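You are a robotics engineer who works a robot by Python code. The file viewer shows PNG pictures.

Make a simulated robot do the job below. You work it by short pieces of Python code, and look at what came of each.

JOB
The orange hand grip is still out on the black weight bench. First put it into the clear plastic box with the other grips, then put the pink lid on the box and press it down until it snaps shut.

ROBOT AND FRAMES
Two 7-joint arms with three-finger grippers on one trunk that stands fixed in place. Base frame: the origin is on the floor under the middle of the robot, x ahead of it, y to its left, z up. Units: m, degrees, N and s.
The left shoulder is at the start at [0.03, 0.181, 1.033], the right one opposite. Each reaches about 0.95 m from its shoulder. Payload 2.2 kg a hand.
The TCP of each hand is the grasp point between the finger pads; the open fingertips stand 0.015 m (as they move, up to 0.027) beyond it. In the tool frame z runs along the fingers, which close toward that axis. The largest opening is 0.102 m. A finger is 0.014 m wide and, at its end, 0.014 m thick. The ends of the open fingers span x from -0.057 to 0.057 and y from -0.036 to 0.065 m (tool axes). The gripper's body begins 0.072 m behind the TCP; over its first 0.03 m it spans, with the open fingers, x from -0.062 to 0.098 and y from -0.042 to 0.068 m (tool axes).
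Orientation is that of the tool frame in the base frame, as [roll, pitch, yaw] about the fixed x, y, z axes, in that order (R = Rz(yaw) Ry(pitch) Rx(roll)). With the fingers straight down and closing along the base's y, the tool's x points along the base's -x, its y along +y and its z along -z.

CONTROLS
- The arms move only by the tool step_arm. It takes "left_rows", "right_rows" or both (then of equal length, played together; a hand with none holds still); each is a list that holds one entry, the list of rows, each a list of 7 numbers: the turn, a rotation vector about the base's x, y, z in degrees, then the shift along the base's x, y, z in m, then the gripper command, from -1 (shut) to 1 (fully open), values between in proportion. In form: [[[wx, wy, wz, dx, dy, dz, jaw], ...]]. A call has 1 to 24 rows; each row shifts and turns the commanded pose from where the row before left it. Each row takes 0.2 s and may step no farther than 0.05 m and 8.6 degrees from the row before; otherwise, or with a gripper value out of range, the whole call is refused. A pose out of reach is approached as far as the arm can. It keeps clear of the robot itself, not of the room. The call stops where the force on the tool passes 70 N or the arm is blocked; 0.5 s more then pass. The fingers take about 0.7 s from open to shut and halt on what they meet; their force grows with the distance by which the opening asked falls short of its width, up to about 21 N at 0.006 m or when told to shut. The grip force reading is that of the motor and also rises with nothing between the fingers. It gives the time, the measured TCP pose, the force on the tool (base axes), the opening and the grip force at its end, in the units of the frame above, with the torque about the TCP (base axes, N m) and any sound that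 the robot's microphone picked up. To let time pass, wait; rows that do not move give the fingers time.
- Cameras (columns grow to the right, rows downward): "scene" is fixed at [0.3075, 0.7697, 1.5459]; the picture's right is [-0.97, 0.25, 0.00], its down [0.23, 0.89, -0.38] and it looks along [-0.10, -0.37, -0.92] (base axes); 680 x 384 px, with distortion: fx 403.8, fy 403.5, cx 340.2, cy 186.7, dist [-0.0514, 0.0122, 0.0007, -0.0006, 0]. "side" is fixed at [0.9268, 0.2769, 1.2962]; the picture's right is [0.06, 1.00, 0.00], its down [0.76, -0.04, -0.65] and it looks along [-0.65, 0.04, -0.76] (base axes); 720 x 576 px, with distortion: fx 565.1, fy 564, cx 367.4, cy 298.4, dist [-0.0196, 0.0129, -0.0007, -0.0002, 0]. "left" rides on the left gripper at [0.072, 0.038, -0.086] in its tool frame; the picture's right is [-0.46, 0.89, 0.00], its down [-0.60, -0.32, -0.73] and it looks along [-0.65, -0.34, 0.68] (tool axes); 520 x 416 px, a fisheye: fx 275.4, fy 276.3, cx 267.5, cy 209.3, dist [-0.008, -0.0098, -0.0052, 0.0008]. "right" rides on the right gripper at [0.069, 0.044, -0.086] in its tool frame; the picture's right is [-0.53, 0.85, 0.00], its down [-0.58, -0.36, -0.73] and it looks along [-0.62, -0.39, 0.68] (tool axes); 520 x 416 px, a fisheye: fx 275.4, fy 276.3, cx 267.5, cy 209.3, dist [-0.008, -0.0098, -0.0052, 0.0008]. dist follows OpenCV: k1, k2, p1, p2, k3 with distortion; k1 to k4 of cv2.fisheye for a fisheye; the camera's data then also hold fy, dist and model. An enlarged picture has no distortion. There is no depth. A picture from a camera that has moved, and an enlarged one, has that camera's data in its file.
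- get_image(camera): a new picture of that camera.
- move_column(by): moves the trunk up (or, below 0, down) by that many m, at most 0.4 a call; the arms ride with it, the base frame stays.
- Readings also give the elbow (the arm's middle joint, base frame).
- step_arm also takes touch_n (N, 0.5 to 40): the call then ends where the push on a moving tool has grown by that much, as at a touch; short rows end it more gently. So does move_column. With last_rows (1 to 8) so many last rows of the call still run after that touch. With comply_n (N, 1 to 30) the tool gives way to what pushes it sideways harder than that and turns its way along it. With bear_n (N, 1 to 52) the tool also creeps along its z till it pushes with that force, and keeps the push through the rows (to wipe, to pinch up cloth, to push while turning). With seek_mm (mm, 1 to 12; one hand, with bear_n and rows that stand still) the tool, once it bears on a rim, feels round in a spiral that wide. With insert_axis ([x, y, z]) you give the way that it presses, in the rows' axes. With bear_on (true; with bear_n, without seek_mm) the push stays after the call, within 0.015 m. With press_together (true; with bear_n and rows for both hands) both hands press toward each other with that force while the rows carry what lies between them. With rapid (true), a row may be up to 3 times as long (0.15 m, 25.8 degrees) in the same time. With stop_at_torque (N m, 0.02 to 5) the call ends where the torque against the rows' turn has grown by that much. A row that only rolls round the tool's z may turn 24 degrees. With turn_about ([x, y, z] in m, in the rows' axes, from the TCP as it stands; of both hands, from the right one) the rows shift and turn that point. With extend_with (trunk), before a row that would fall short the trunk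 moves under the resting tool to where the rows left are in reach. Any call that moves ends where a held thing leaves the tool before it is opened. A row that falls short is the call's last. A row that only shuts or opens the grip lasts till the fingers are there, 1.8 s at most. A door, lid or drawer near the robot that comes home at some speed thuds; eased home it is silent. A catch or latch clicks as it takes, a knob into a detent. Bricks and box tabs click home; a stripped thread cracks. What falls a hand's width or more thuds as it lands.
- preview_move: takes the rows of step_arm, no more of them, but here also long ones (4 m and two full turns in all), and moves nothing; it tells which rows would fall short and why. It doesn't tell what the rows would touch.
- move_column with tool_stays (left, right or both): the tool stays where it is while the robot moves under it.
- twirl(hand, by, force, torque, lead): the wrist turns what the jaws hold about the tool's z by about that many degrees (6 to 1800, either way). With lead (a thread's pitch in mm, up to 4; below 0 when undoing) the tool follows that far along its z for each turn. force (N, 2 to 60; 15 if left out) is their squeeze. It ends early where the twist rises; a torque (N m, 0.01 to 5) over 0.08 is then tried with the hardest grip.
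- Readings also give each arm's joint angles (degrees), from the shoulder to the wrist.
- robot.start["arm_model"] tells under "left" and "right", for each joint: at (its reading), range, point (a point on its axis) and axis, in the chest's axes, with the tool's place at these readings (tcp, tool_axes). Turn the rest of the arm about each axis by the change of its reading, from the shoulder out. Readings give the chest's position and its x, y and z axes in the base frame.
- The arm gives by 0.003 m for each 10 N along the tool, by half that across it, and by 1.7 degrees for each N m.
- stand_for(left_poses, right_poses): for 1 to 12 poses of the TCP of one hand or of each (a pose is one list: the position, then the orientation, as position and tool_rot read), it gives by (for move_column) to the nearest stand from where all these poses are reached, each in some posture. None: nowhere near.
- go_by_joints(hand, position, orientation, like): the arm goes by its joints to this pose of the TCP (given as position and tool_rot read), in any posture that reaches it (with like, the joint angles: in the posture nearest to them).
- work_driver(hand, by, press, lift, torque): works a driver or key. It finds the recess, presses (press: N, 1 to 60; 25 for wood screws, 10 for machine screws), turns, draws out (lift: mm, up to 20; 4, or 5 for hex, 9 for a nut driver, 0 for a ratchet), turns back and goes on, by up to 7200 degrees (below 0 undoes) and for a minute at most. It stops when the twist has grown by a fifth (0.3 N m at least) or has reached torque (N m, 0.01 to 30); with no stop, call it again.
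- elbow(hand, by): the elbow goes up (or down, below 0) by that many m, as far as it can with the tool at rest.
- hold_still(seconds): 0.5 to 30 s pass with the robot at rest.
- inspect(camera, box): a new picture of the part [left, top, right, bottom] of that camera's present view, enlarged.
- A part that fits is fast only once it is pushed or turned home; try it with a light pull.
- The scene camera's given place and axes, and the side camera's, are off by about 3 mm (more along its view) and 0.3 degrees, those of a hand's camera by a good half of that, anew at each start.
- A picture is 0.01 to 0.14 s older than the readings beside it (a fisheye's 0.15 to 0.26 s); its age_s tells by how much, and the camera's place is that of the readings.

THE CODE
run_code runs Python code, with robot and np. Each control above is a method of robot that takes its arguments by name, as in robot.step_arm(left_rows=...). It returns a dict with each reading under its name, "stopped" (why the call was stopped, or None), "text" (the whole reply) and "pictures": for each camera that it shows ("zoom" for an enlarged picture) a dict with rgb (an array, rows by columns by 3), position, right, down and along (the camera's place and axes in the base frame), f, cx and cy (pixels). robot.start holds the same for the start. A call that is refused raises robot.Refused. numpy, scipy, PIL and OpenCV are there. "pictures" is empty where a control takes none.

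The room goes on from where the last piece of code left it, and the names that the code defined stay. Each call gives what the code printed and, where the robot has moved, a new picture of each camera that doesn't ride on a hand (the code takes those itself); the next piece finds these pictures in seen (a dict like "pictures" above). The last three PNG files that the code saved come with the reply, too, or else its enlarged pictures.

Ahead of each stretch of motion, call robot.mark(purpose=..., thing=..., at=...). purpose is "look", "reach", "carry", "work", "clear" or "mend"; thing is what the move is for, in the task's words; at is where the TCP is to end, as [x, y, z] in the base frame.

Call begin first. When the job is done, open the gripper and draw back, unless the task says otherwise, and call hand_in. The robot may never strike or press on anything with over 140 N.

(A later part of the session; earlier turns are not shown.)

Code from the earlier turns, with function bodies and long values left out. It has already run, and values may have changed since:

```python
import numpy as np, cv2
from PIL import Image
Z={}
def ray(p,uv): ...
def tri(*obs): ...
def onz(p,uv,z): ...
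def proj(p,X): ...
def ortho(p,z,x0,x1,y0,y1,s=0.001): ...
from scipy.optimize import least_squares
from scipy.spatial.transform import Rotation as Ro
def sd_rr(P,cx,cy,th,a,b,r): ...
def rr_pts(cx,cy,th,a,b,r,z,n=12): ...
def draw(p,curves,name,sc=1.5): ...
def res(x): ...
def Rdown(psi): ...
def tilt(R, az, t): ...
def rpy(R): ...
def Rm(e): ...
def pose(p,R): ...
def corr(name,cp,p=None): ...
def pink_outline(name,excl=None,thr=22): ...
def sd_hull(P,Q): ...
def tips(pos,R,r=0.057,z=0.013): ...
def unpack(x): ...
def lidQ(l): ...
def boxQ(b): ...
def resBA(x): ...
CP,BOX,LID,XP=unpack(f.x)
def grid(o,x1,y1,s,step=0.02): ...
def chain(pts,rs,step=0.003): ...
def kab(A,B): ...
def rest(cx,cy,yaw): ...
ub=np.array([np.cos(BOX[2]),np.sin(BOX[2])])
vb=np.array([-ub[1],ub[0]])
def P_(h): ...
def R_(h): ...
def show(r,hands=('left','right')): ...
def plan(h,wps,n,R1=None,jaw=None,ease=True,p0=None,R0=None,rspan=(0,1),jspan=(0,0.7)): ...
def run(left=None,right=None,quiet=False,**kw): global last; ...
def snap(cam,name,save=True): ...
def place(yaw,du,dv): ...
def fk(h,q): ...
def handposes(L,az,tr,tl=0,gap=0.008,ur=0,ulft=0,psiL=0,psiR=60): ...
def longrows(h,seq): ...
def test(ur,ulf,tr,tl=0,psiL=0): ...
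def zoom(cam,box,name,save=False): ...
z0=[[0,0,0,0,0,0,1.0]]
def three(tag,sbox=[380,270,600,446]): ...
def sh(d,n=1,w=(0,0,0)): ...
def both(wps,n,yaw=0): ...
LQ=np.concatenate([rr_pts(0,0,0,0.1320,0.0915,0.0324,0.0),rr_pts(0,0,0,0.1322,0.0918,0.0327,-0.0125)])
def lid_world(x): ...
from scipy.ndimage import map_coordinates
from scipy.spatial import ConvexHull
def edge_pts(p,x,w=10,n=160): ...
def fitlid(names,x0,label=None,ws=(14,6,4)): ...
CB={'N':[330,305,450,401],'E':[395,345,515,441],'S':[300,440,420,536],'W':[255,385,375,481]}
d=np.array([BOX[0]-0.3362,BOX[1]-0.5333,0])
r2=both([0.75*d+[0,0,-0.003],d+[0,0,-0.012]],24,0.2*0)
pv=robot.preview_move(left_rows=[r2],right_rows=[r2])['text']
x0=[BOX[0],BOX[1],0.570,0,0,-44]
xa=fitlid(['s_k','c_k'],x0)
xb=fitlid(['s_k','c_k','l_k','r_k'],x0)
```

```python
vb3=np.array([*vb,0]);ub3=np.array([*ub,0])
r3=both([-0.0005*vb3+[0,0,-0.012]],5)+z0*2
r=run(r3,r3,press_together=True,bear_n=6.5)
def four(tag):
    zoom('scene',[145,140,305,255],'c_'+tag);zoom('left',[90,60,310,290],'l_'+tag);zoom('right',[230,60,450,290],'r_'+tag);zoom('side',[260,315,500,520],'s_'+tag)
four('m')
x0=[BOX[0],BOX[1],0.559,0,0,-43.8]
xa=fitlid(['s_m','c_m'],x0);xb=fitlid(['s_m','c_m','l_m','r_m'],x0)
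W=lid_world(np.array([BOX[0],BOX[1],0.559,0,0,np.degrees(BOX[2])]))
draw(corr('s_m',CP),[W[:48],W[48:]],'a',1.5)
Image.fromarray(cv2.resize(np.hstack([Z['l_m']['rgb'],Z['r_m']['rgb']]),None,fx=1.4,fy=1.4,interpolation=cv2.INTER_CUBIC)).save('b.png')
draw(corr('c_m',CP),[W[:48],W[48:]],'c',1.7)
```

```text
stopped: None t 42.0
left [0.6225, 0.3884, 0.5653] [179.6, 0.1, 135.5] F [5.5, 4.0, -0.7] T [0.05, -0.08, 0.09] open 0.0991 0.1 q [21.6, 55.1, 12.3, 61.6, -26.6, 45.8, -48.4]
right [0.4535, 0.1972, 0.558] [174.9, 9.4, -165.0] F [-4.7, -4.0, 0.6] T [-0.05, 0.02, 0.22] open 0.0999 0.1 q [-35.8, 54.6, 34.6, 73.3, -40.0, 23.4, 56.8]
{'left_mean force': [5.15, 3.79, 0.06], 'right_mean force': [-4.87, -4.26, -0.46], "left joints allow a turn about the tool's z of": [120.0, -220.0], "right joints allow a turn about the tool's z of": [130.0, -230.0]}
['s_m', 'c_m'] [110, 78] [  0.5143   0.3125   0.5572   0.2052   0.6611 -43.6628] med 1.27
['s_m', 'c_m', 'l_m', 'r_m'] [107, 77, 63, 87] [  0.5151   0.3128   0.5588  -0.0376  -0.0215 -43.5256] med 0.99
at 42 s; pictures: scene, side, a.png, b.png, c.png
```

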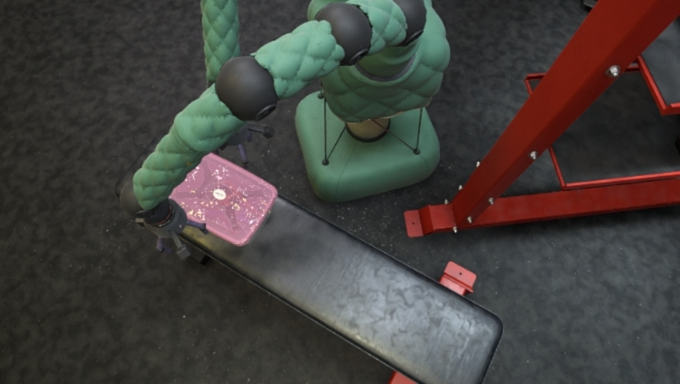

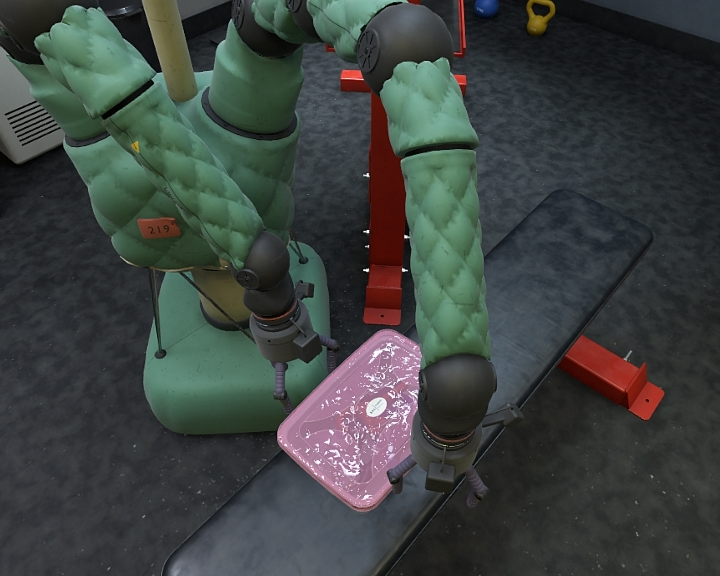

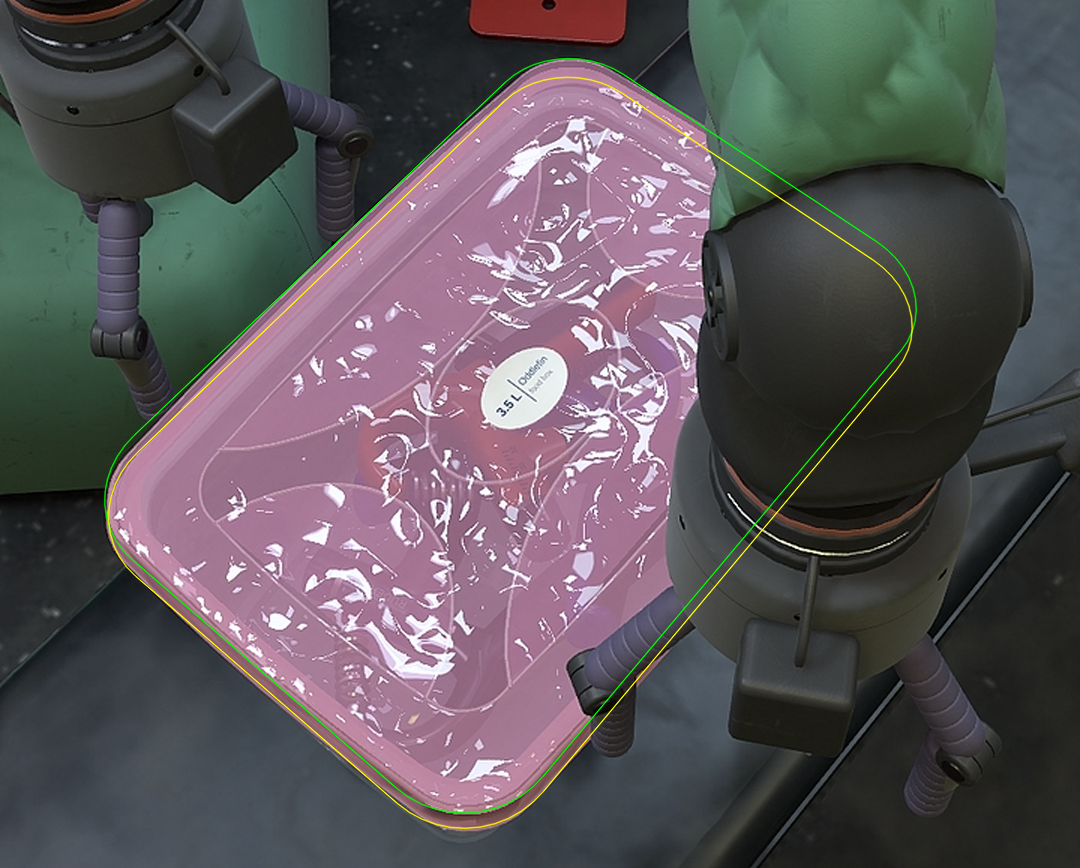

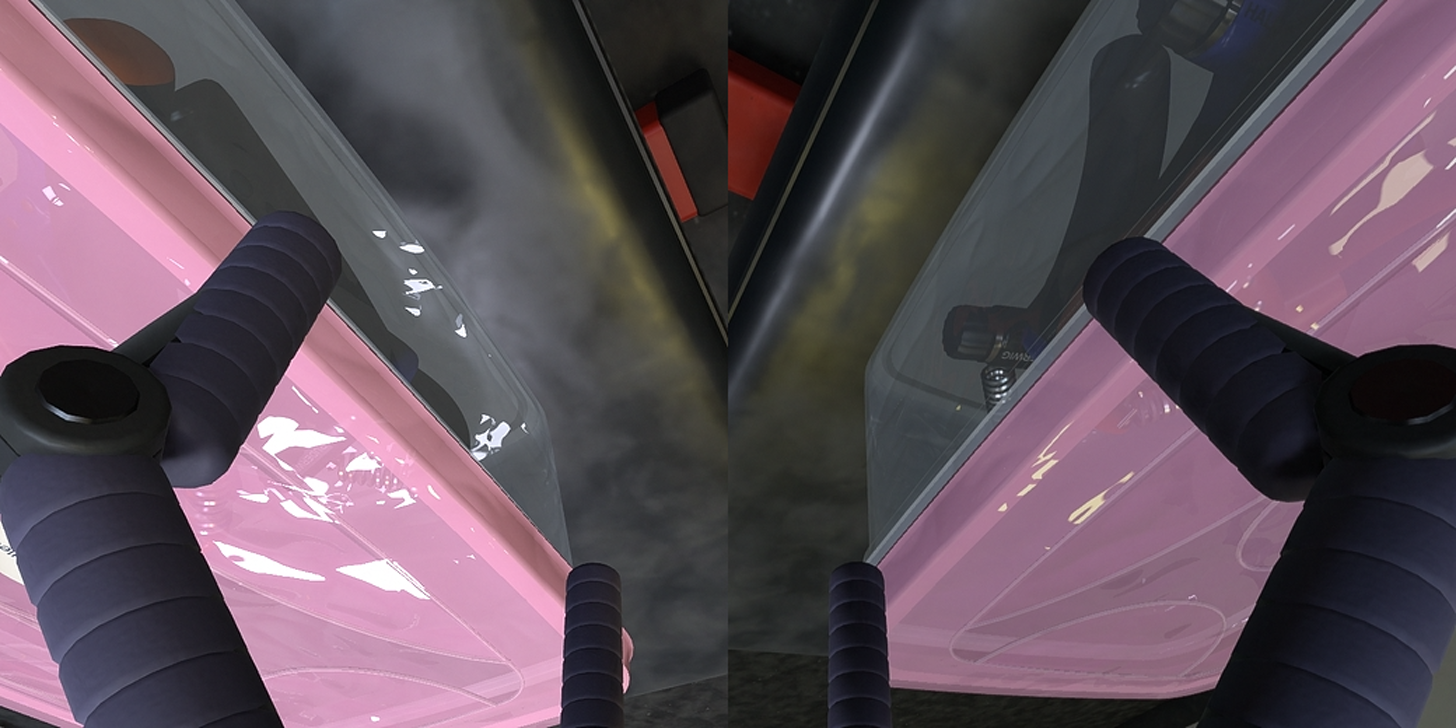

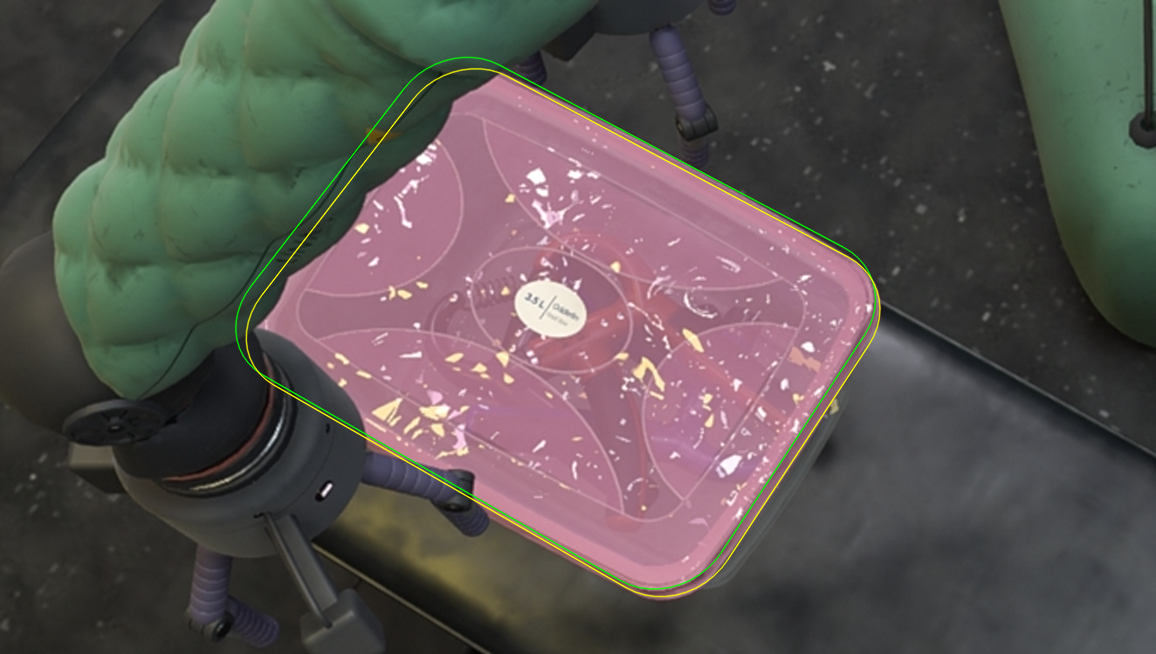

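```python
def fz(r): return r['left_mean force'][2],r['right_mean force'][2]
r4=sh(-0.0008*vb3+[0,0,-0.006],4)+z0*3
r=run(r4,r4,press_together=True,bear_n=6.5)
if sum(fz(r))<1.0:
    r4=sh([0,0,-0.003],2)+z0*3
    r=run(r4,r4,press_together=True,bear_n=6.5)
four('n')
x0=[BOX[0],BOX[1],0.553,0,0,-43.8]
xa=fitlid(['s_n','c_n'],x0);xb=fitlid(['s_n','c_n','l_n','r_n'],x0)
def pair(t): Image.fromarray(cv2.resize(np.hstack([Z['l_'+t]['rgb'],Z['r_'+t]['rgb']]),None,fx=1.4,fy=1.4,interpolation=cv2.INTER_CUBIC)).save('b.png')
pair('n');Image.fromarray(Z['s_n']['rgb']).save('a.png')
```

```text
stopped: None t 43.8
left [0.6224, 0.3871, 0.5598] [179.6, 0.2, 135.5] F [5.2, 4.6, 0.5] T [0.06, -0.1, 0.11] open 0.0991 0.0 q [21.8, 55.6, 12.5, 61.4, -26.7, 45.2, -48.3]
right [0.4521, 0.1973, 0.5529] [174.9, 9.3, -165.0] F [-5.1, -4.4, 0.3] T [-0.02, 0.04, 0.15] open 0.0999 0.1 q [-35.5, 55.2, 35.0, 72.8, -40.6, 23.0, 57.2]
{'left_mean force': [4.64, 3.66, -0.27], 'right_mean force': [-4.74, -3.61, -0.36], "left joints allow a turn about the tool's z of": [120.0, -220.0], "right joints allow a turn about the tool's z of": [130.0, -230.0]}
stopped: None t 45.0
left [0.6213, 0.3858, 0.557] [179.6, 0.2, 135.5] F [4.4, 3.3, -1.2] T [0.06, -0.09, 0.13] open 0.0991 0.0 q [21.9, 55.9, 12.6, 61.2, -26.8, 45.0, -48.3]
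right [0.4527, 0.1963, 0.5484] [175.0, 9.3, -165.2] F [-5.3, -4.6, -0.2] T [-0.03, 0.03, 0.16] open 0.0999 0.0 q [-35.4, 55.6, 35.2, 72.4, -40.9, 22.8, 57.4]
{'left_mean force': [5.34, 4.4, -0.6], 'right_mean force': [-5.54, -4.02, -0.03], "left joints allow a turn about the tool's z of": [120.0, -220.0], "right joints allow a turn about the tool's z of": [130.0, -240.0]}
['s_n', 'c_n'] [108, 78] [  0.5138   0.3116   0.5475  -0.2108   0.2135 -43.6335] med 1.28
['s_n', 'c_n', 'l_n', 'r_n'] [108, 77, 61, 84] [  0.5149   0.3124   0.5498  -0.5665  -0.744  -43.3327] med 1.18
at 45 s; pictures: scene, side, b.png, a.png
```

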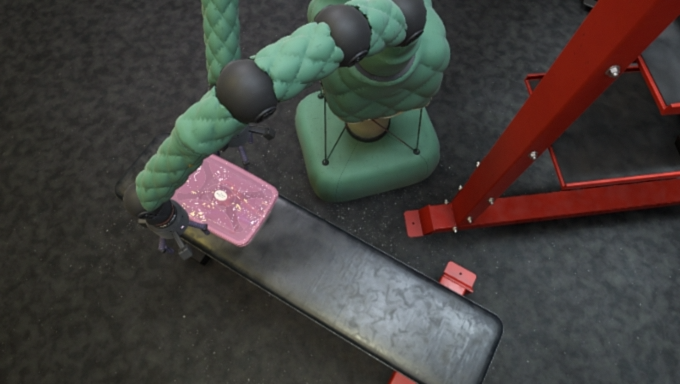

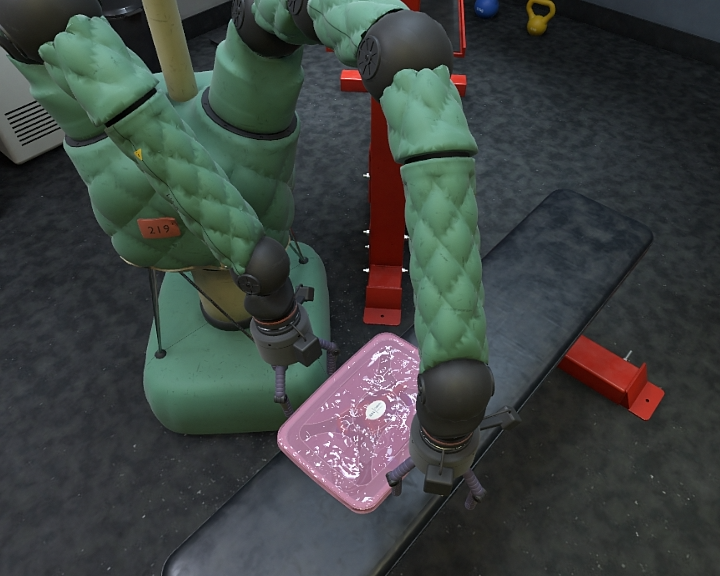

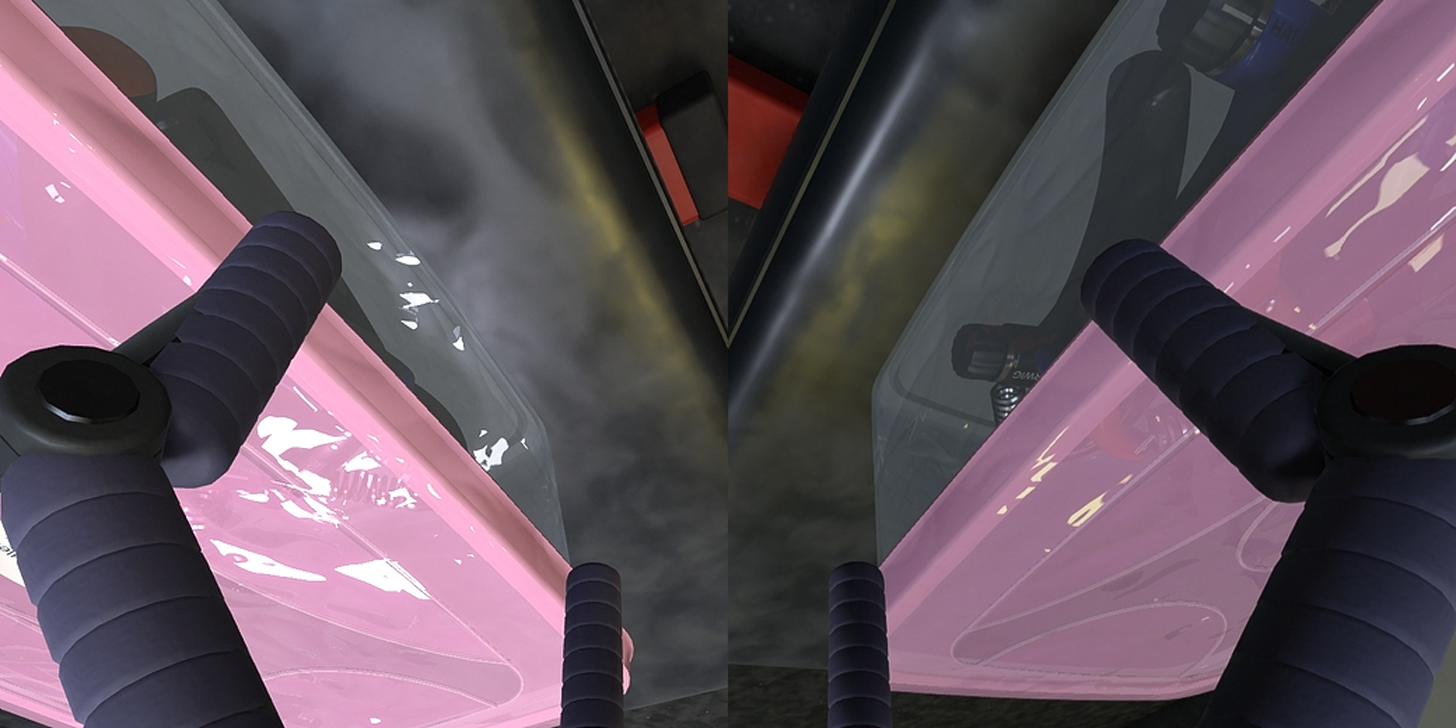

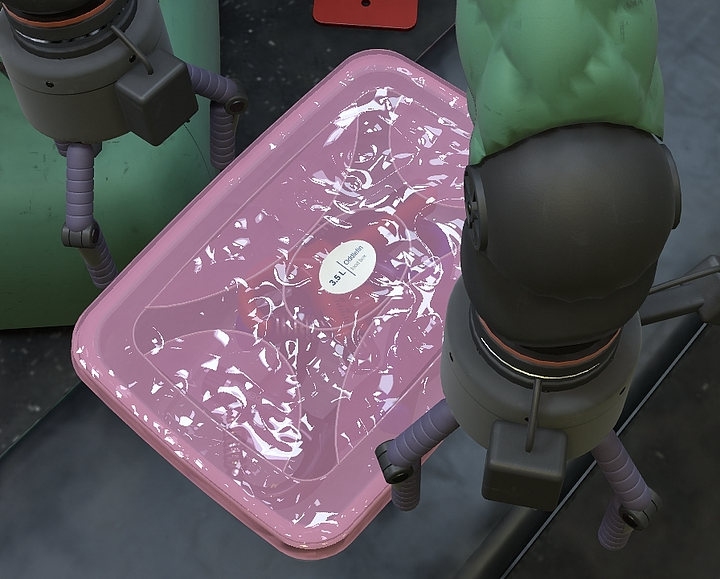

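```python
for i in range(2):
    r4=sh([0,0,-0.0025],2)+z0*3
    r=run(r4,r4,press_together=True,bear_n=6.0)
    if sum(fz(r))>0.8: break
four('o')
x0=[BOX[0],BOX[1],0.548,0,0,-43.8]
xa=fitlid(['s_o','c_o'],x0);xb=fitlid(['s_o','c_o','l_o','r_o'],x0)
pair('o');Image.fromarray(Z['s_o']['rgb']).save('a.png')
```

```text
stopped: None t 46.2
left [0.6213, 0.3879, 0.5546] [179.6, 0.0, 135.7] F [4.7, 4.0, 0.9] T [0.05, 0.0, 0.13] open 0.0996 0.0 q [21.9, 56.3, 12.5, 60.9, -26.8, 45.2, -48.2]
right [0.4515, 0.1961, 0.5457] [174.7, 9.6, -165.3] F [-4.7, -2.6, 1.7] T [0.07, 0.07, 0.12] open 0.1003 0.5 q [-35.3, 55.6, 35.5, 72.3, -41.3, 22.5, 57.9]
{'left_mean force': [4.5, 4.04, 0.44], 'right_mean force': [-4.84, -3.52, 1.28], "left joints allow a turn about the tool's z of": [120.0, -220.0], "right joints allow a turn about the tool's z of": [130.0, -240.0]}
['s_o', 'c_o'] [109, 81] [  0.5139   0.3118   0.5468  -0.5843   0.4817 -43.7604] med 1.3
['s_o', 'c_o', 'l_o', 'r_o'] [104, 76, 63, 83] [  0.5148   0.3122   0.5488  -0.5737   0.0072 -43.3594] med 1.05
at 46 s; pictures: scene, side, b.png, a.png
```

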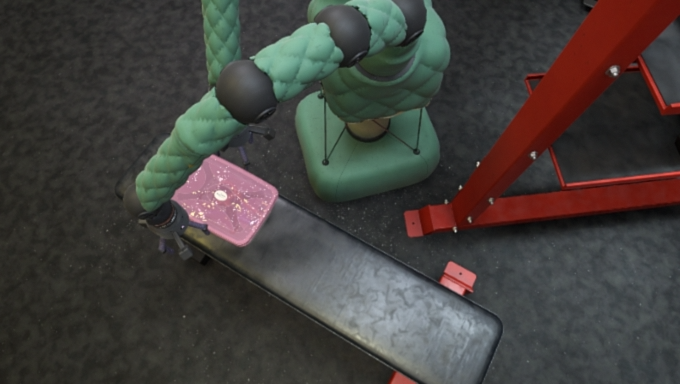

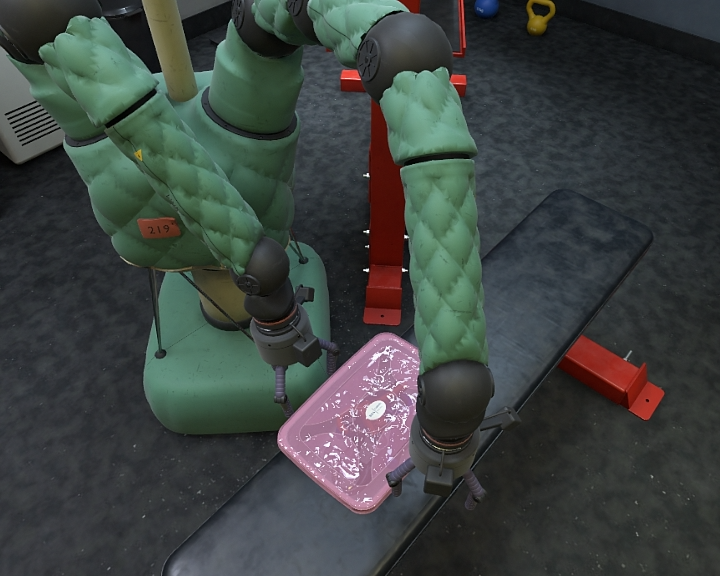

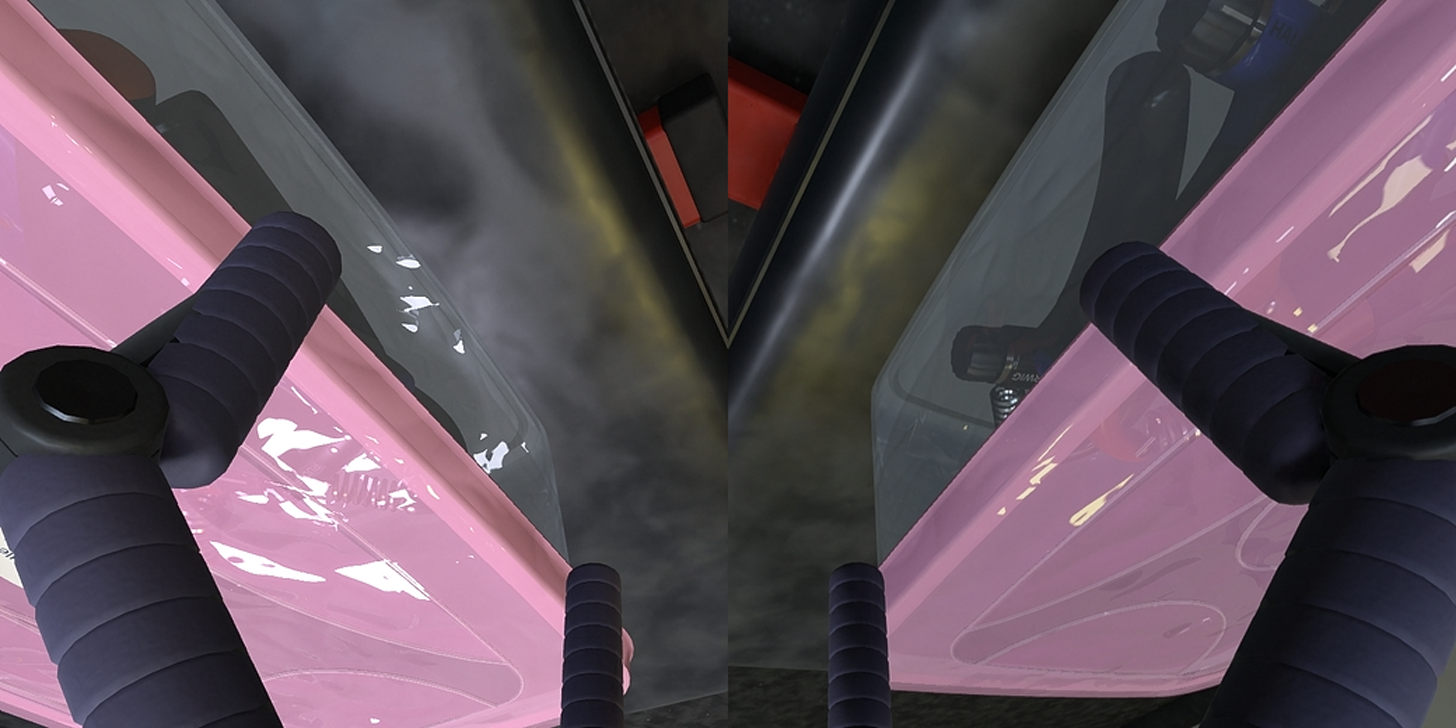

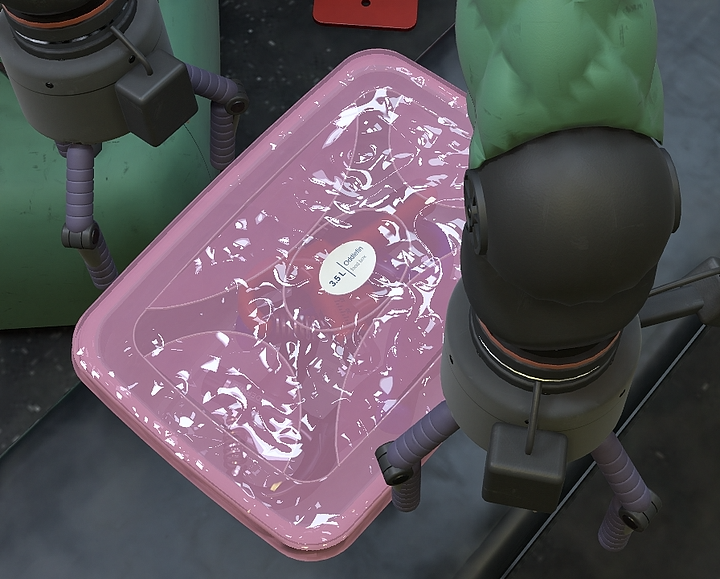

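```python
HOLD=(P_('left'),R_('left'),P_('right'),R_('right'))
pl,pr=P_('left'),P_('right')
PC=np.array([BOX[0],BOX[1],0.590])
robot.mark(purpose='clear',thing='pink lid',at=[float(v) for v in pl+0.012*vb3])
run(plan('left',[pl+0.010*vb3+[0,0,0.001]],4),plan('right',[pr-0.014*vb3+[0,0,0.001]],4))
pl,pr=P_('left'),P_('right')
lr=plan('left',[pl+[0,0,0.032],pl-0.04*vb3+[0,0,0.055],PC+0.015*vb3+[0,0,0.012],PC],13,Rdown(46),-1.0,jspan=(0.2,0.8))
rr=plan('right',[pr-0.012*vb3],13)
pv=robot.preview_move(left_rows=[lr+[[0,0,0,0,0,-0.04,-1]]],right_rows=[rr+z0])['text'];print(pv)
if pv.startswith('every'):
    robot.mark(purpose='reach',thing='pink lid',at=[float(v) for v in PC])
    run(lr,rr)
four('p');zoom('side',[290,440,410,536],'s_pS')
xa=fitlid(['s_p','c_p'],x0)
pair('p');Image.fromarray(Z['s_p']['rgb']).save('a.png');Image.fromarray(Z['s_pS']['rgb']).save('c.png')
```

```text
stopped: None t 47.7
left [0.627, 0.3923, 0.5526] [180.0, 0.2, 135.3] F [-0.6, 0.3, 0.2] T [0.03, -0.01, 0.0] open 0.1 0.1 q [22.3, 57.9, 11.5, 58.9, -25.8, 46.6, -50.0]
right [0.4449, 0.1886, 0.5489] [174.6, 9.7, -165.5] F [-0.7, 0.2, 0.1] T [-0.01, -0.02, 0.02] open 0.1 0.0 q [-35.1, 53.2, 37.7, 73.5, -43.9, 21.4, 60.6]
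{"left joints allow a turn about the tool's z of": [120.0, -220.0], "right joints allow a turn about the tool's z of": [130.0, -240.0]}
every row is in reach
stopped: None t 50.7
left [0.5152, 0.3153, 0.5916] [179.8, 0.3, 135.9] F [0.0, -0.1, 0.1] T [-0.01, 0.0, 0.04] open 0.0 21.1 q [18.0, 33.2, 25.9, 87.3, -37.5, 32.4, -30.4]
right [0.4376, 0.1796, 0.549] [174.6, 9.7, -165.5] F [-0.1, 0.3, -0.3] T [0.03, 0.02, -0.01] open 0.1 0.1 q [-34.9, 50.9, 39.9, 74.8, -46.2, 20.6, 62.8]
{"left joints allow a turn about the tool's z of": [140.0, -210.0], "right joints allow a turn about the tool's z of": [130.0, -250.0]}
['s_p', 'c_p'] [144, 100] [  0.5147   0.3134   0.5497  -1.052    0.0103 -44.003 ] med 1.42
at 51 s; pictures: scene, side, b.png, a.png, c.png
```

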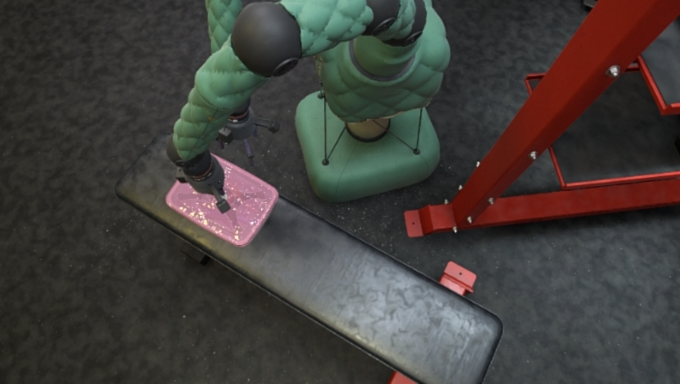

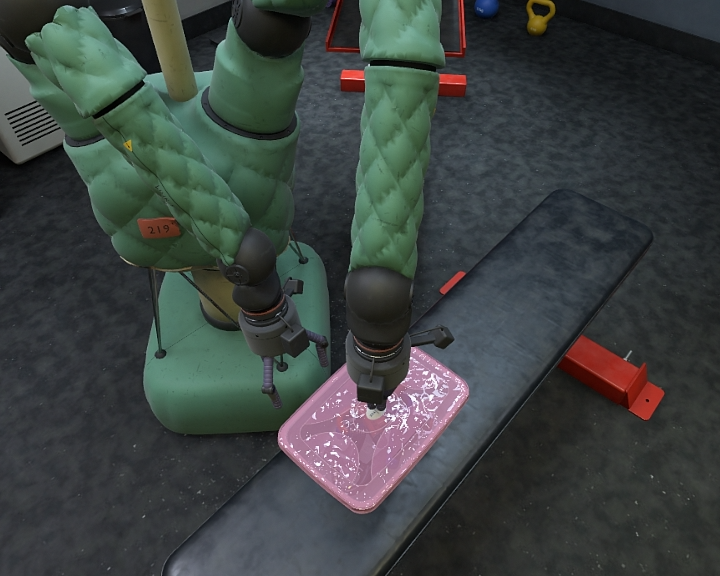

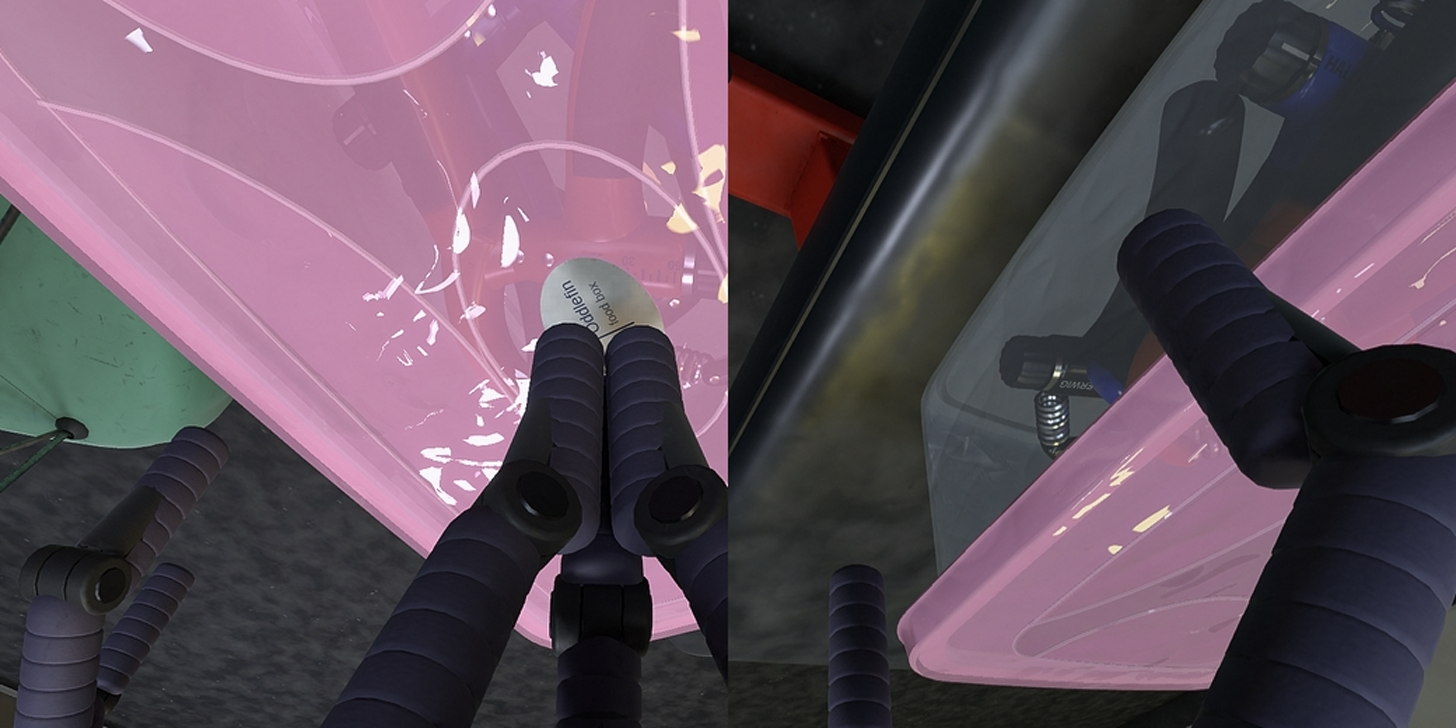

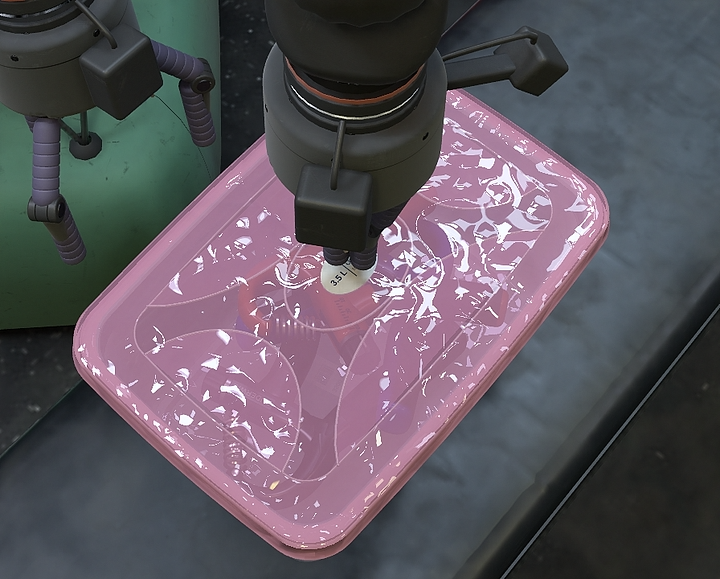

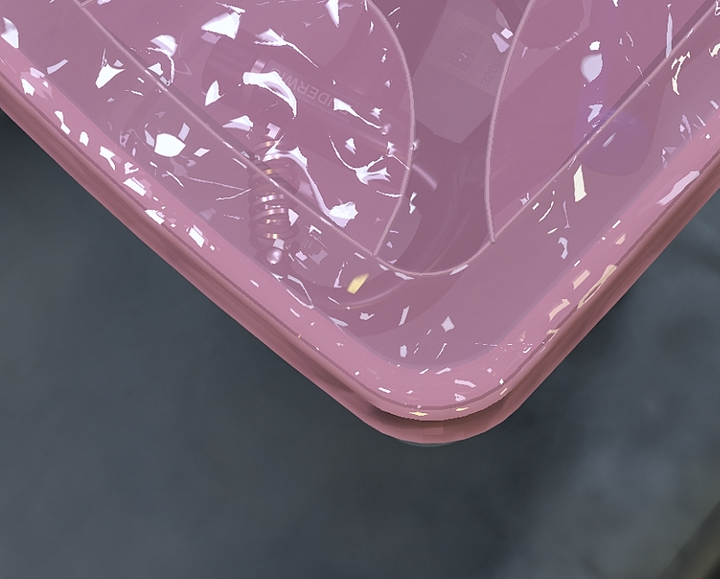

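```python
robot.mark(purpose='work',thing='pink lid',at=[float(BOX[0]),float(BOX[1]),0.572])
p=P_('left');dx,dy=(PC-p)[:2]*0.7
r=run(left=[[0,0,0,float(dx/2),float(dy/2),-0.004,-1]]*2+[[0,0,0,0,0,-0.002,-1]]*8,touch_n=3)
zoom('right',[230,60,450,290],'r_q0');zoom('side',[290,440,410,536],'s_q0')
r=run(left=[[0,0,0,0,0,-0.0015,-1]]*14,touch_n=35)
print(r['text'])
four('q');zoom('side',[290,440,410,536],'s_qS')
pair('q');Image.fromarray(Z['s_q']['rgb']).save('a.png');Image.fromarray(Z['s_qS']['rgb']).save('c.png')
```

```text
stopped: stopped in row 8 (left hand): the force on the tool changed by as much as was asked; the commanded pose now lies on the row's line, as far along as the tool got t 52.8
left [0.514, 0.3105, 0.5772] [179.9, 0.2, 135.9] F [-0.1, -0.4, 1.1] T [0.02, 0.0, 0.02] open 0.0 21.4 q [18.3, 34.6, 26.7, 86.4, -38.8, 31.3, -29.2]
{"left joints allow a turn about the tool's z of": [140.0, -210.0], 'stopped in row 8 (left hand)': "the force on the tool changed by as much as was asked; the commanded pose now lies on the row's line, as far along as the tool got"}
stopped: stopped in row 12 (left hand): the force on the tool changed by as much as was asked; the commanded pose now lies on the row's line, as far along as the tool got t 55.7
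left [0.5151, 0.312, 0.5759] [180.0, 0.0, 135.8] F [-0.3, -0.1, 2.9] T [0.02, 0.07, -0.01] open 0.0 17.8 q [18.3, 35.0, 26.5, 85.9, -38.4, 31.6, -29.6]
{"left joints allow a turn about the tool's z of": [140.0, -210.0], 'heard': 'snap', 'stopped in row 12 (left hand)': "the force on the tool changed by as much as was asked; the commanded pose now lies on the row's line, as far along as the tool got"}
clock: 55.7
left_position: [0.5151, 0.312, 0.5759]
left_tool_rot: [180.0, 0.0, 135.8]
left_force: [-0.3, -0.1, 2.9]
left_torque: [0.02, 0.07, -0.01]
left_opening: 0.0
left_gripper_force: 17.8
left_joint angles: [18.3, 35.0, 26.5, 85.9, -38.4, 31.6, -29.6]
left_elbow: [0.3066, 0.3363, 1.0867]
right_position: [0.4368, 0.1793, 0.5475]
right_tool_rot: [174.6, 9.7, -165.5]
right_force: [0.3, 0.7, 0.5]
right_torque: [0.02, 0.01, 0.01]
right_opening: 0.1
right_gripper_force: 0.1
right_joint angles: [-34.9, 51.0, 40.0, 74.8, -46.2, 20.6, 62.8]
right_elbow: [0.3035, -0.028, 1.0582]
left joints allow a turn about the tool's z of: [140.0, -210.0]
trunk travel left (down, up): [-0.005, 0.535]
chest position: [0.0025, 0.0023, 0.9182]
chest axes: [[1.0, -0.0001, -0.0029], [0.0001, 1.0, -0.0016], [0.0029, 0.0016, 1.0]]
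heard: snap
stopped in row 12 (left hand): the force on the tool changed by as much as was asked; the commanded pose now lies on the row's line, as far along as the tool got
at 56 s; pictures: scene, side, b.png, a.png, c.png
```

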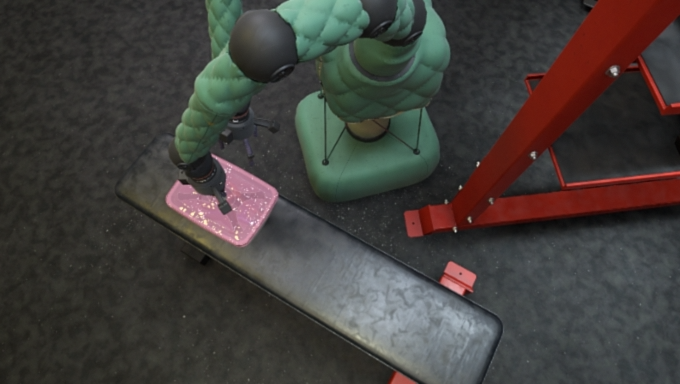

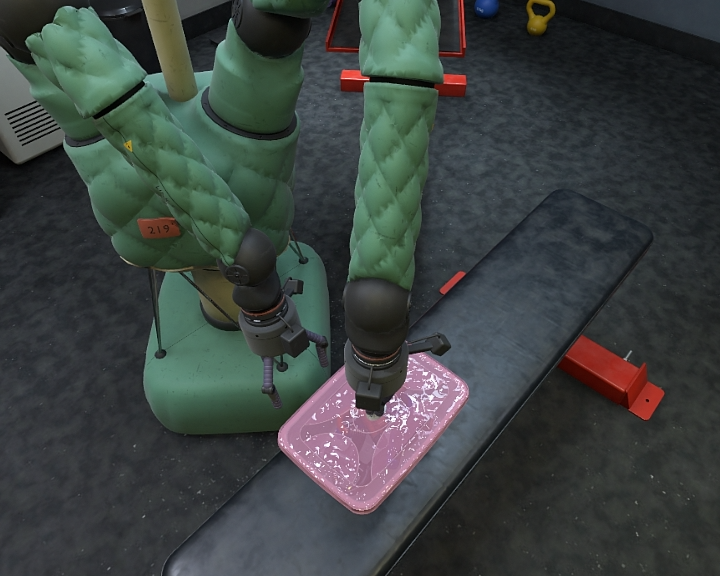

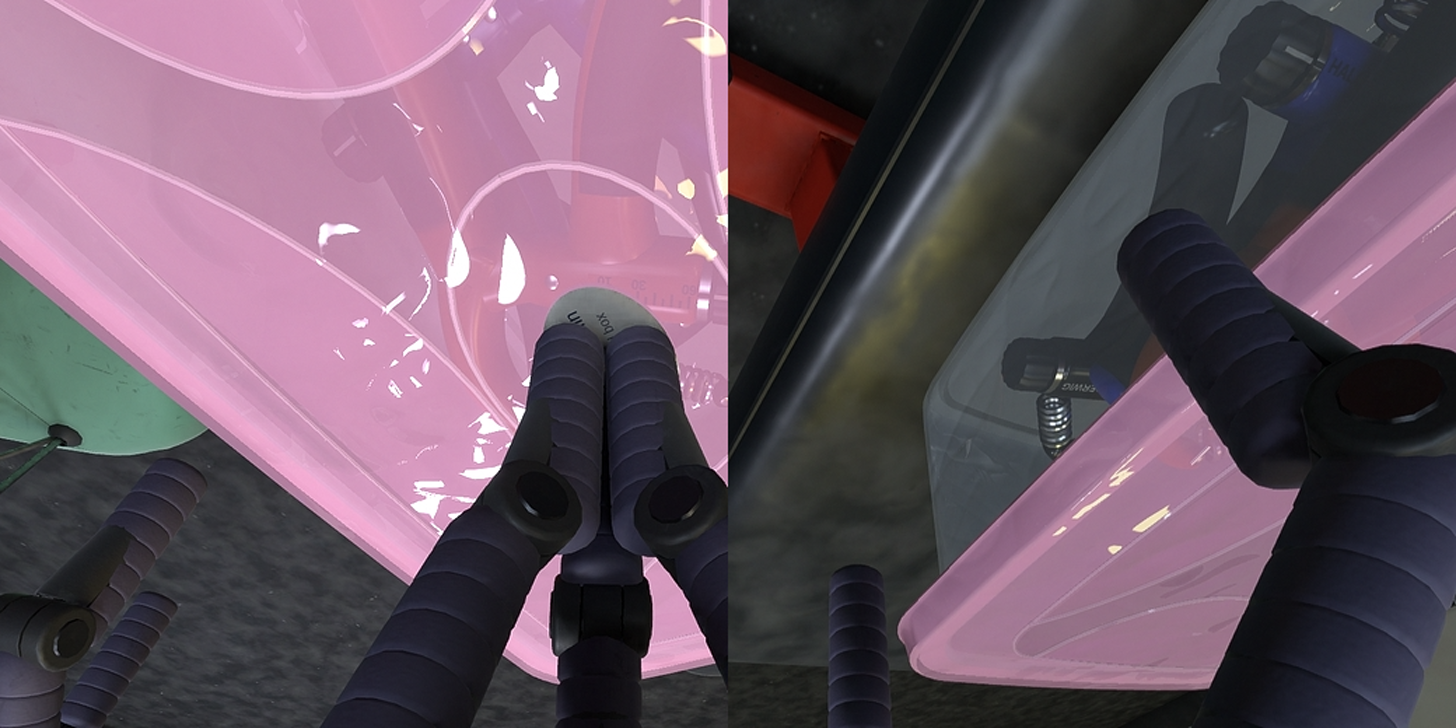

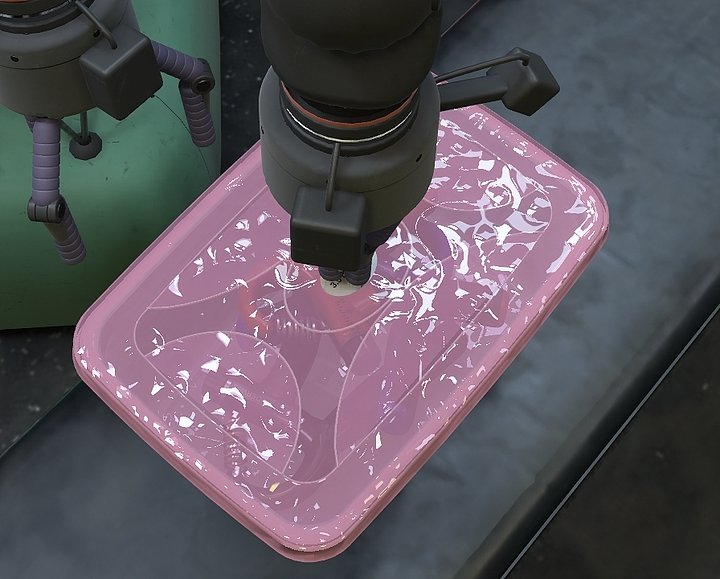

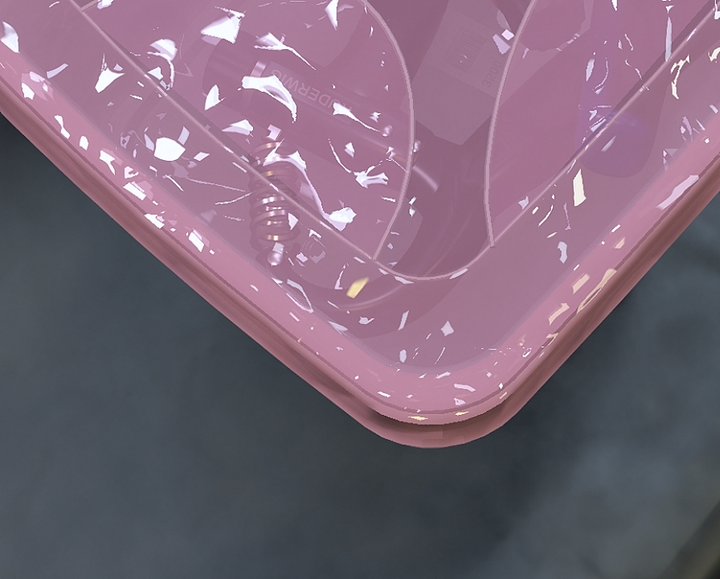

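```python
pl,pr=P_('left'),P_('right');eL=pl+[-0.05,0.06,0.13];eR=pr+[-0.01,-0.07,0.11]
robot.mark(purpose='clear',thing='pink lid',at=[float(v) for v in eL])
lr=plan('left',[pl+[0,0,0.04],eL],10,None,1.0,jspan=(0.15,0.8));rr=plan('right',[eR],10)
print(robot.preview_move(left_rows=[lr],right_rows=[rr])['text'])
run(lr,rr)
four('z');xa=fitlid(['s_z','c_z'],x0)
Image.fromarray(Z['s_z']['rgb']).save('a.png');snap('right','r_end');snap('left','l_end')
```

```text
every row is in reach
stopped: None t 58.2
left [0.4637, 0.3709, 0.7046] [179.8, 0.3, 135.7] F [0.5, 1.0, -0.2] T [-0.02, 0.01, 0.01] open 0.1 0.1 q [21.8, 16.2, 21.6, 98.6, -29.9, 39.3, -43.4]
right [0.4265, 0.11, 0.6579] [174.5, 9.7, -165.3] F [0.0, 0.0, -0.3] T [0.01, 0.0, -0.01] open 0.1 0.0 q [-32.6, 30.9, 37.7, 92.9, -40.0, 23.2, 53.8]
{"left joints allow a turn about the tool's z of": [130.0, -220.0], "right joints allow a turn about the tool's z of": [130.0, -230.0]}
['s_z', 'c_z'] [166, 89] [  0.5152   0.3132   0.5482  -0.7412  -0.1362 -44.0902] med 1.44
at 58 s; pictures: scene, side, a.png, r_end.png, l_end.png
```

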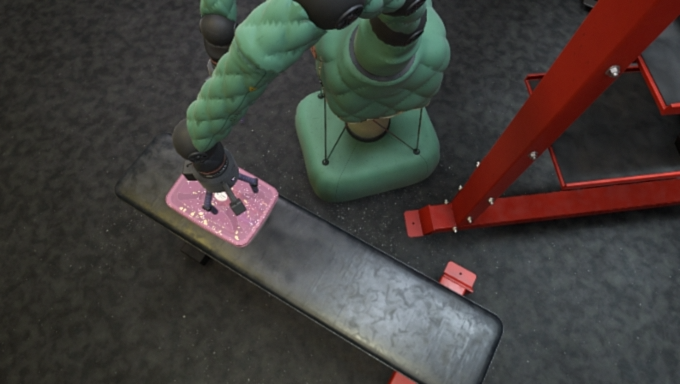

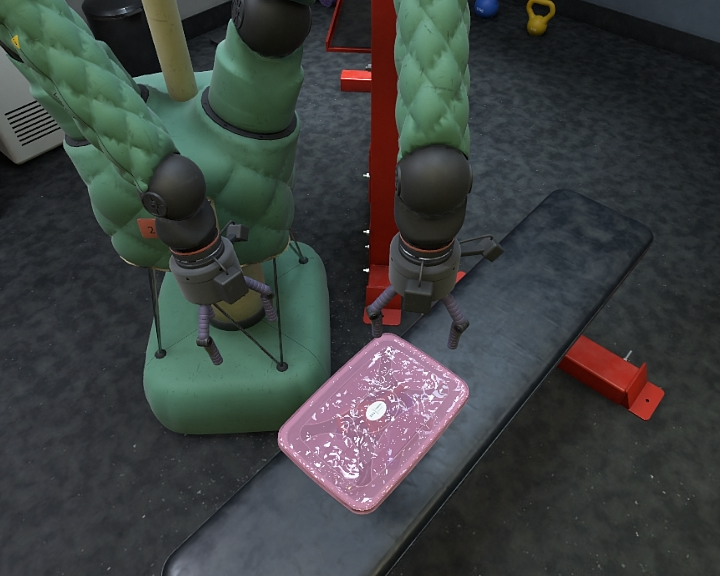

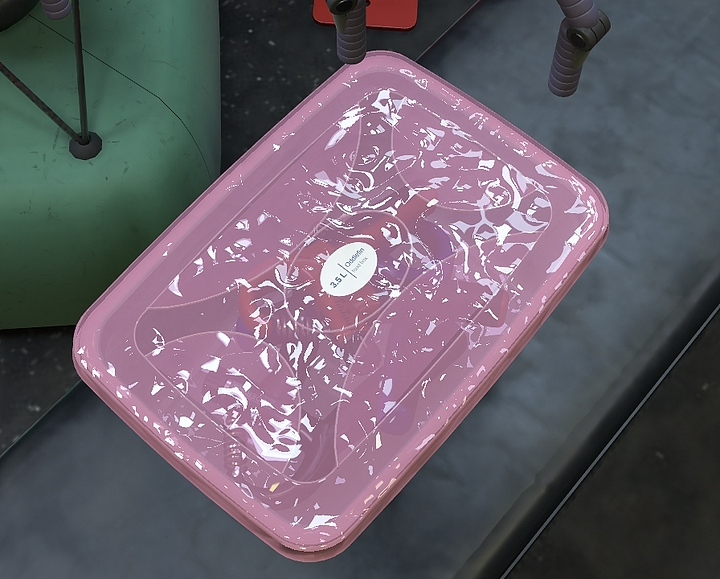

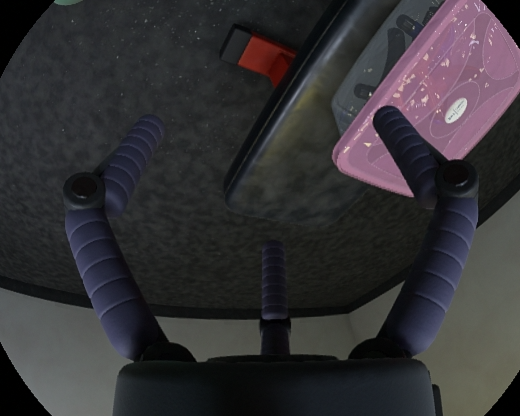

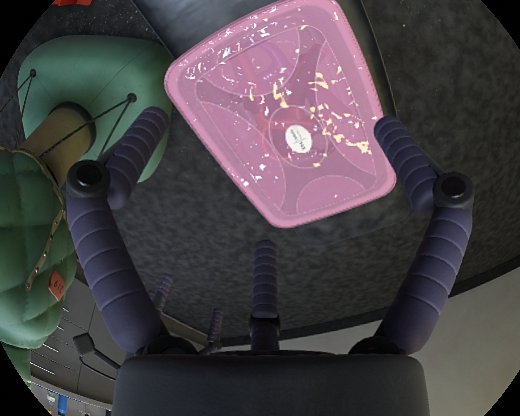

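Request:
hand_in()

```text
Handed in.
```

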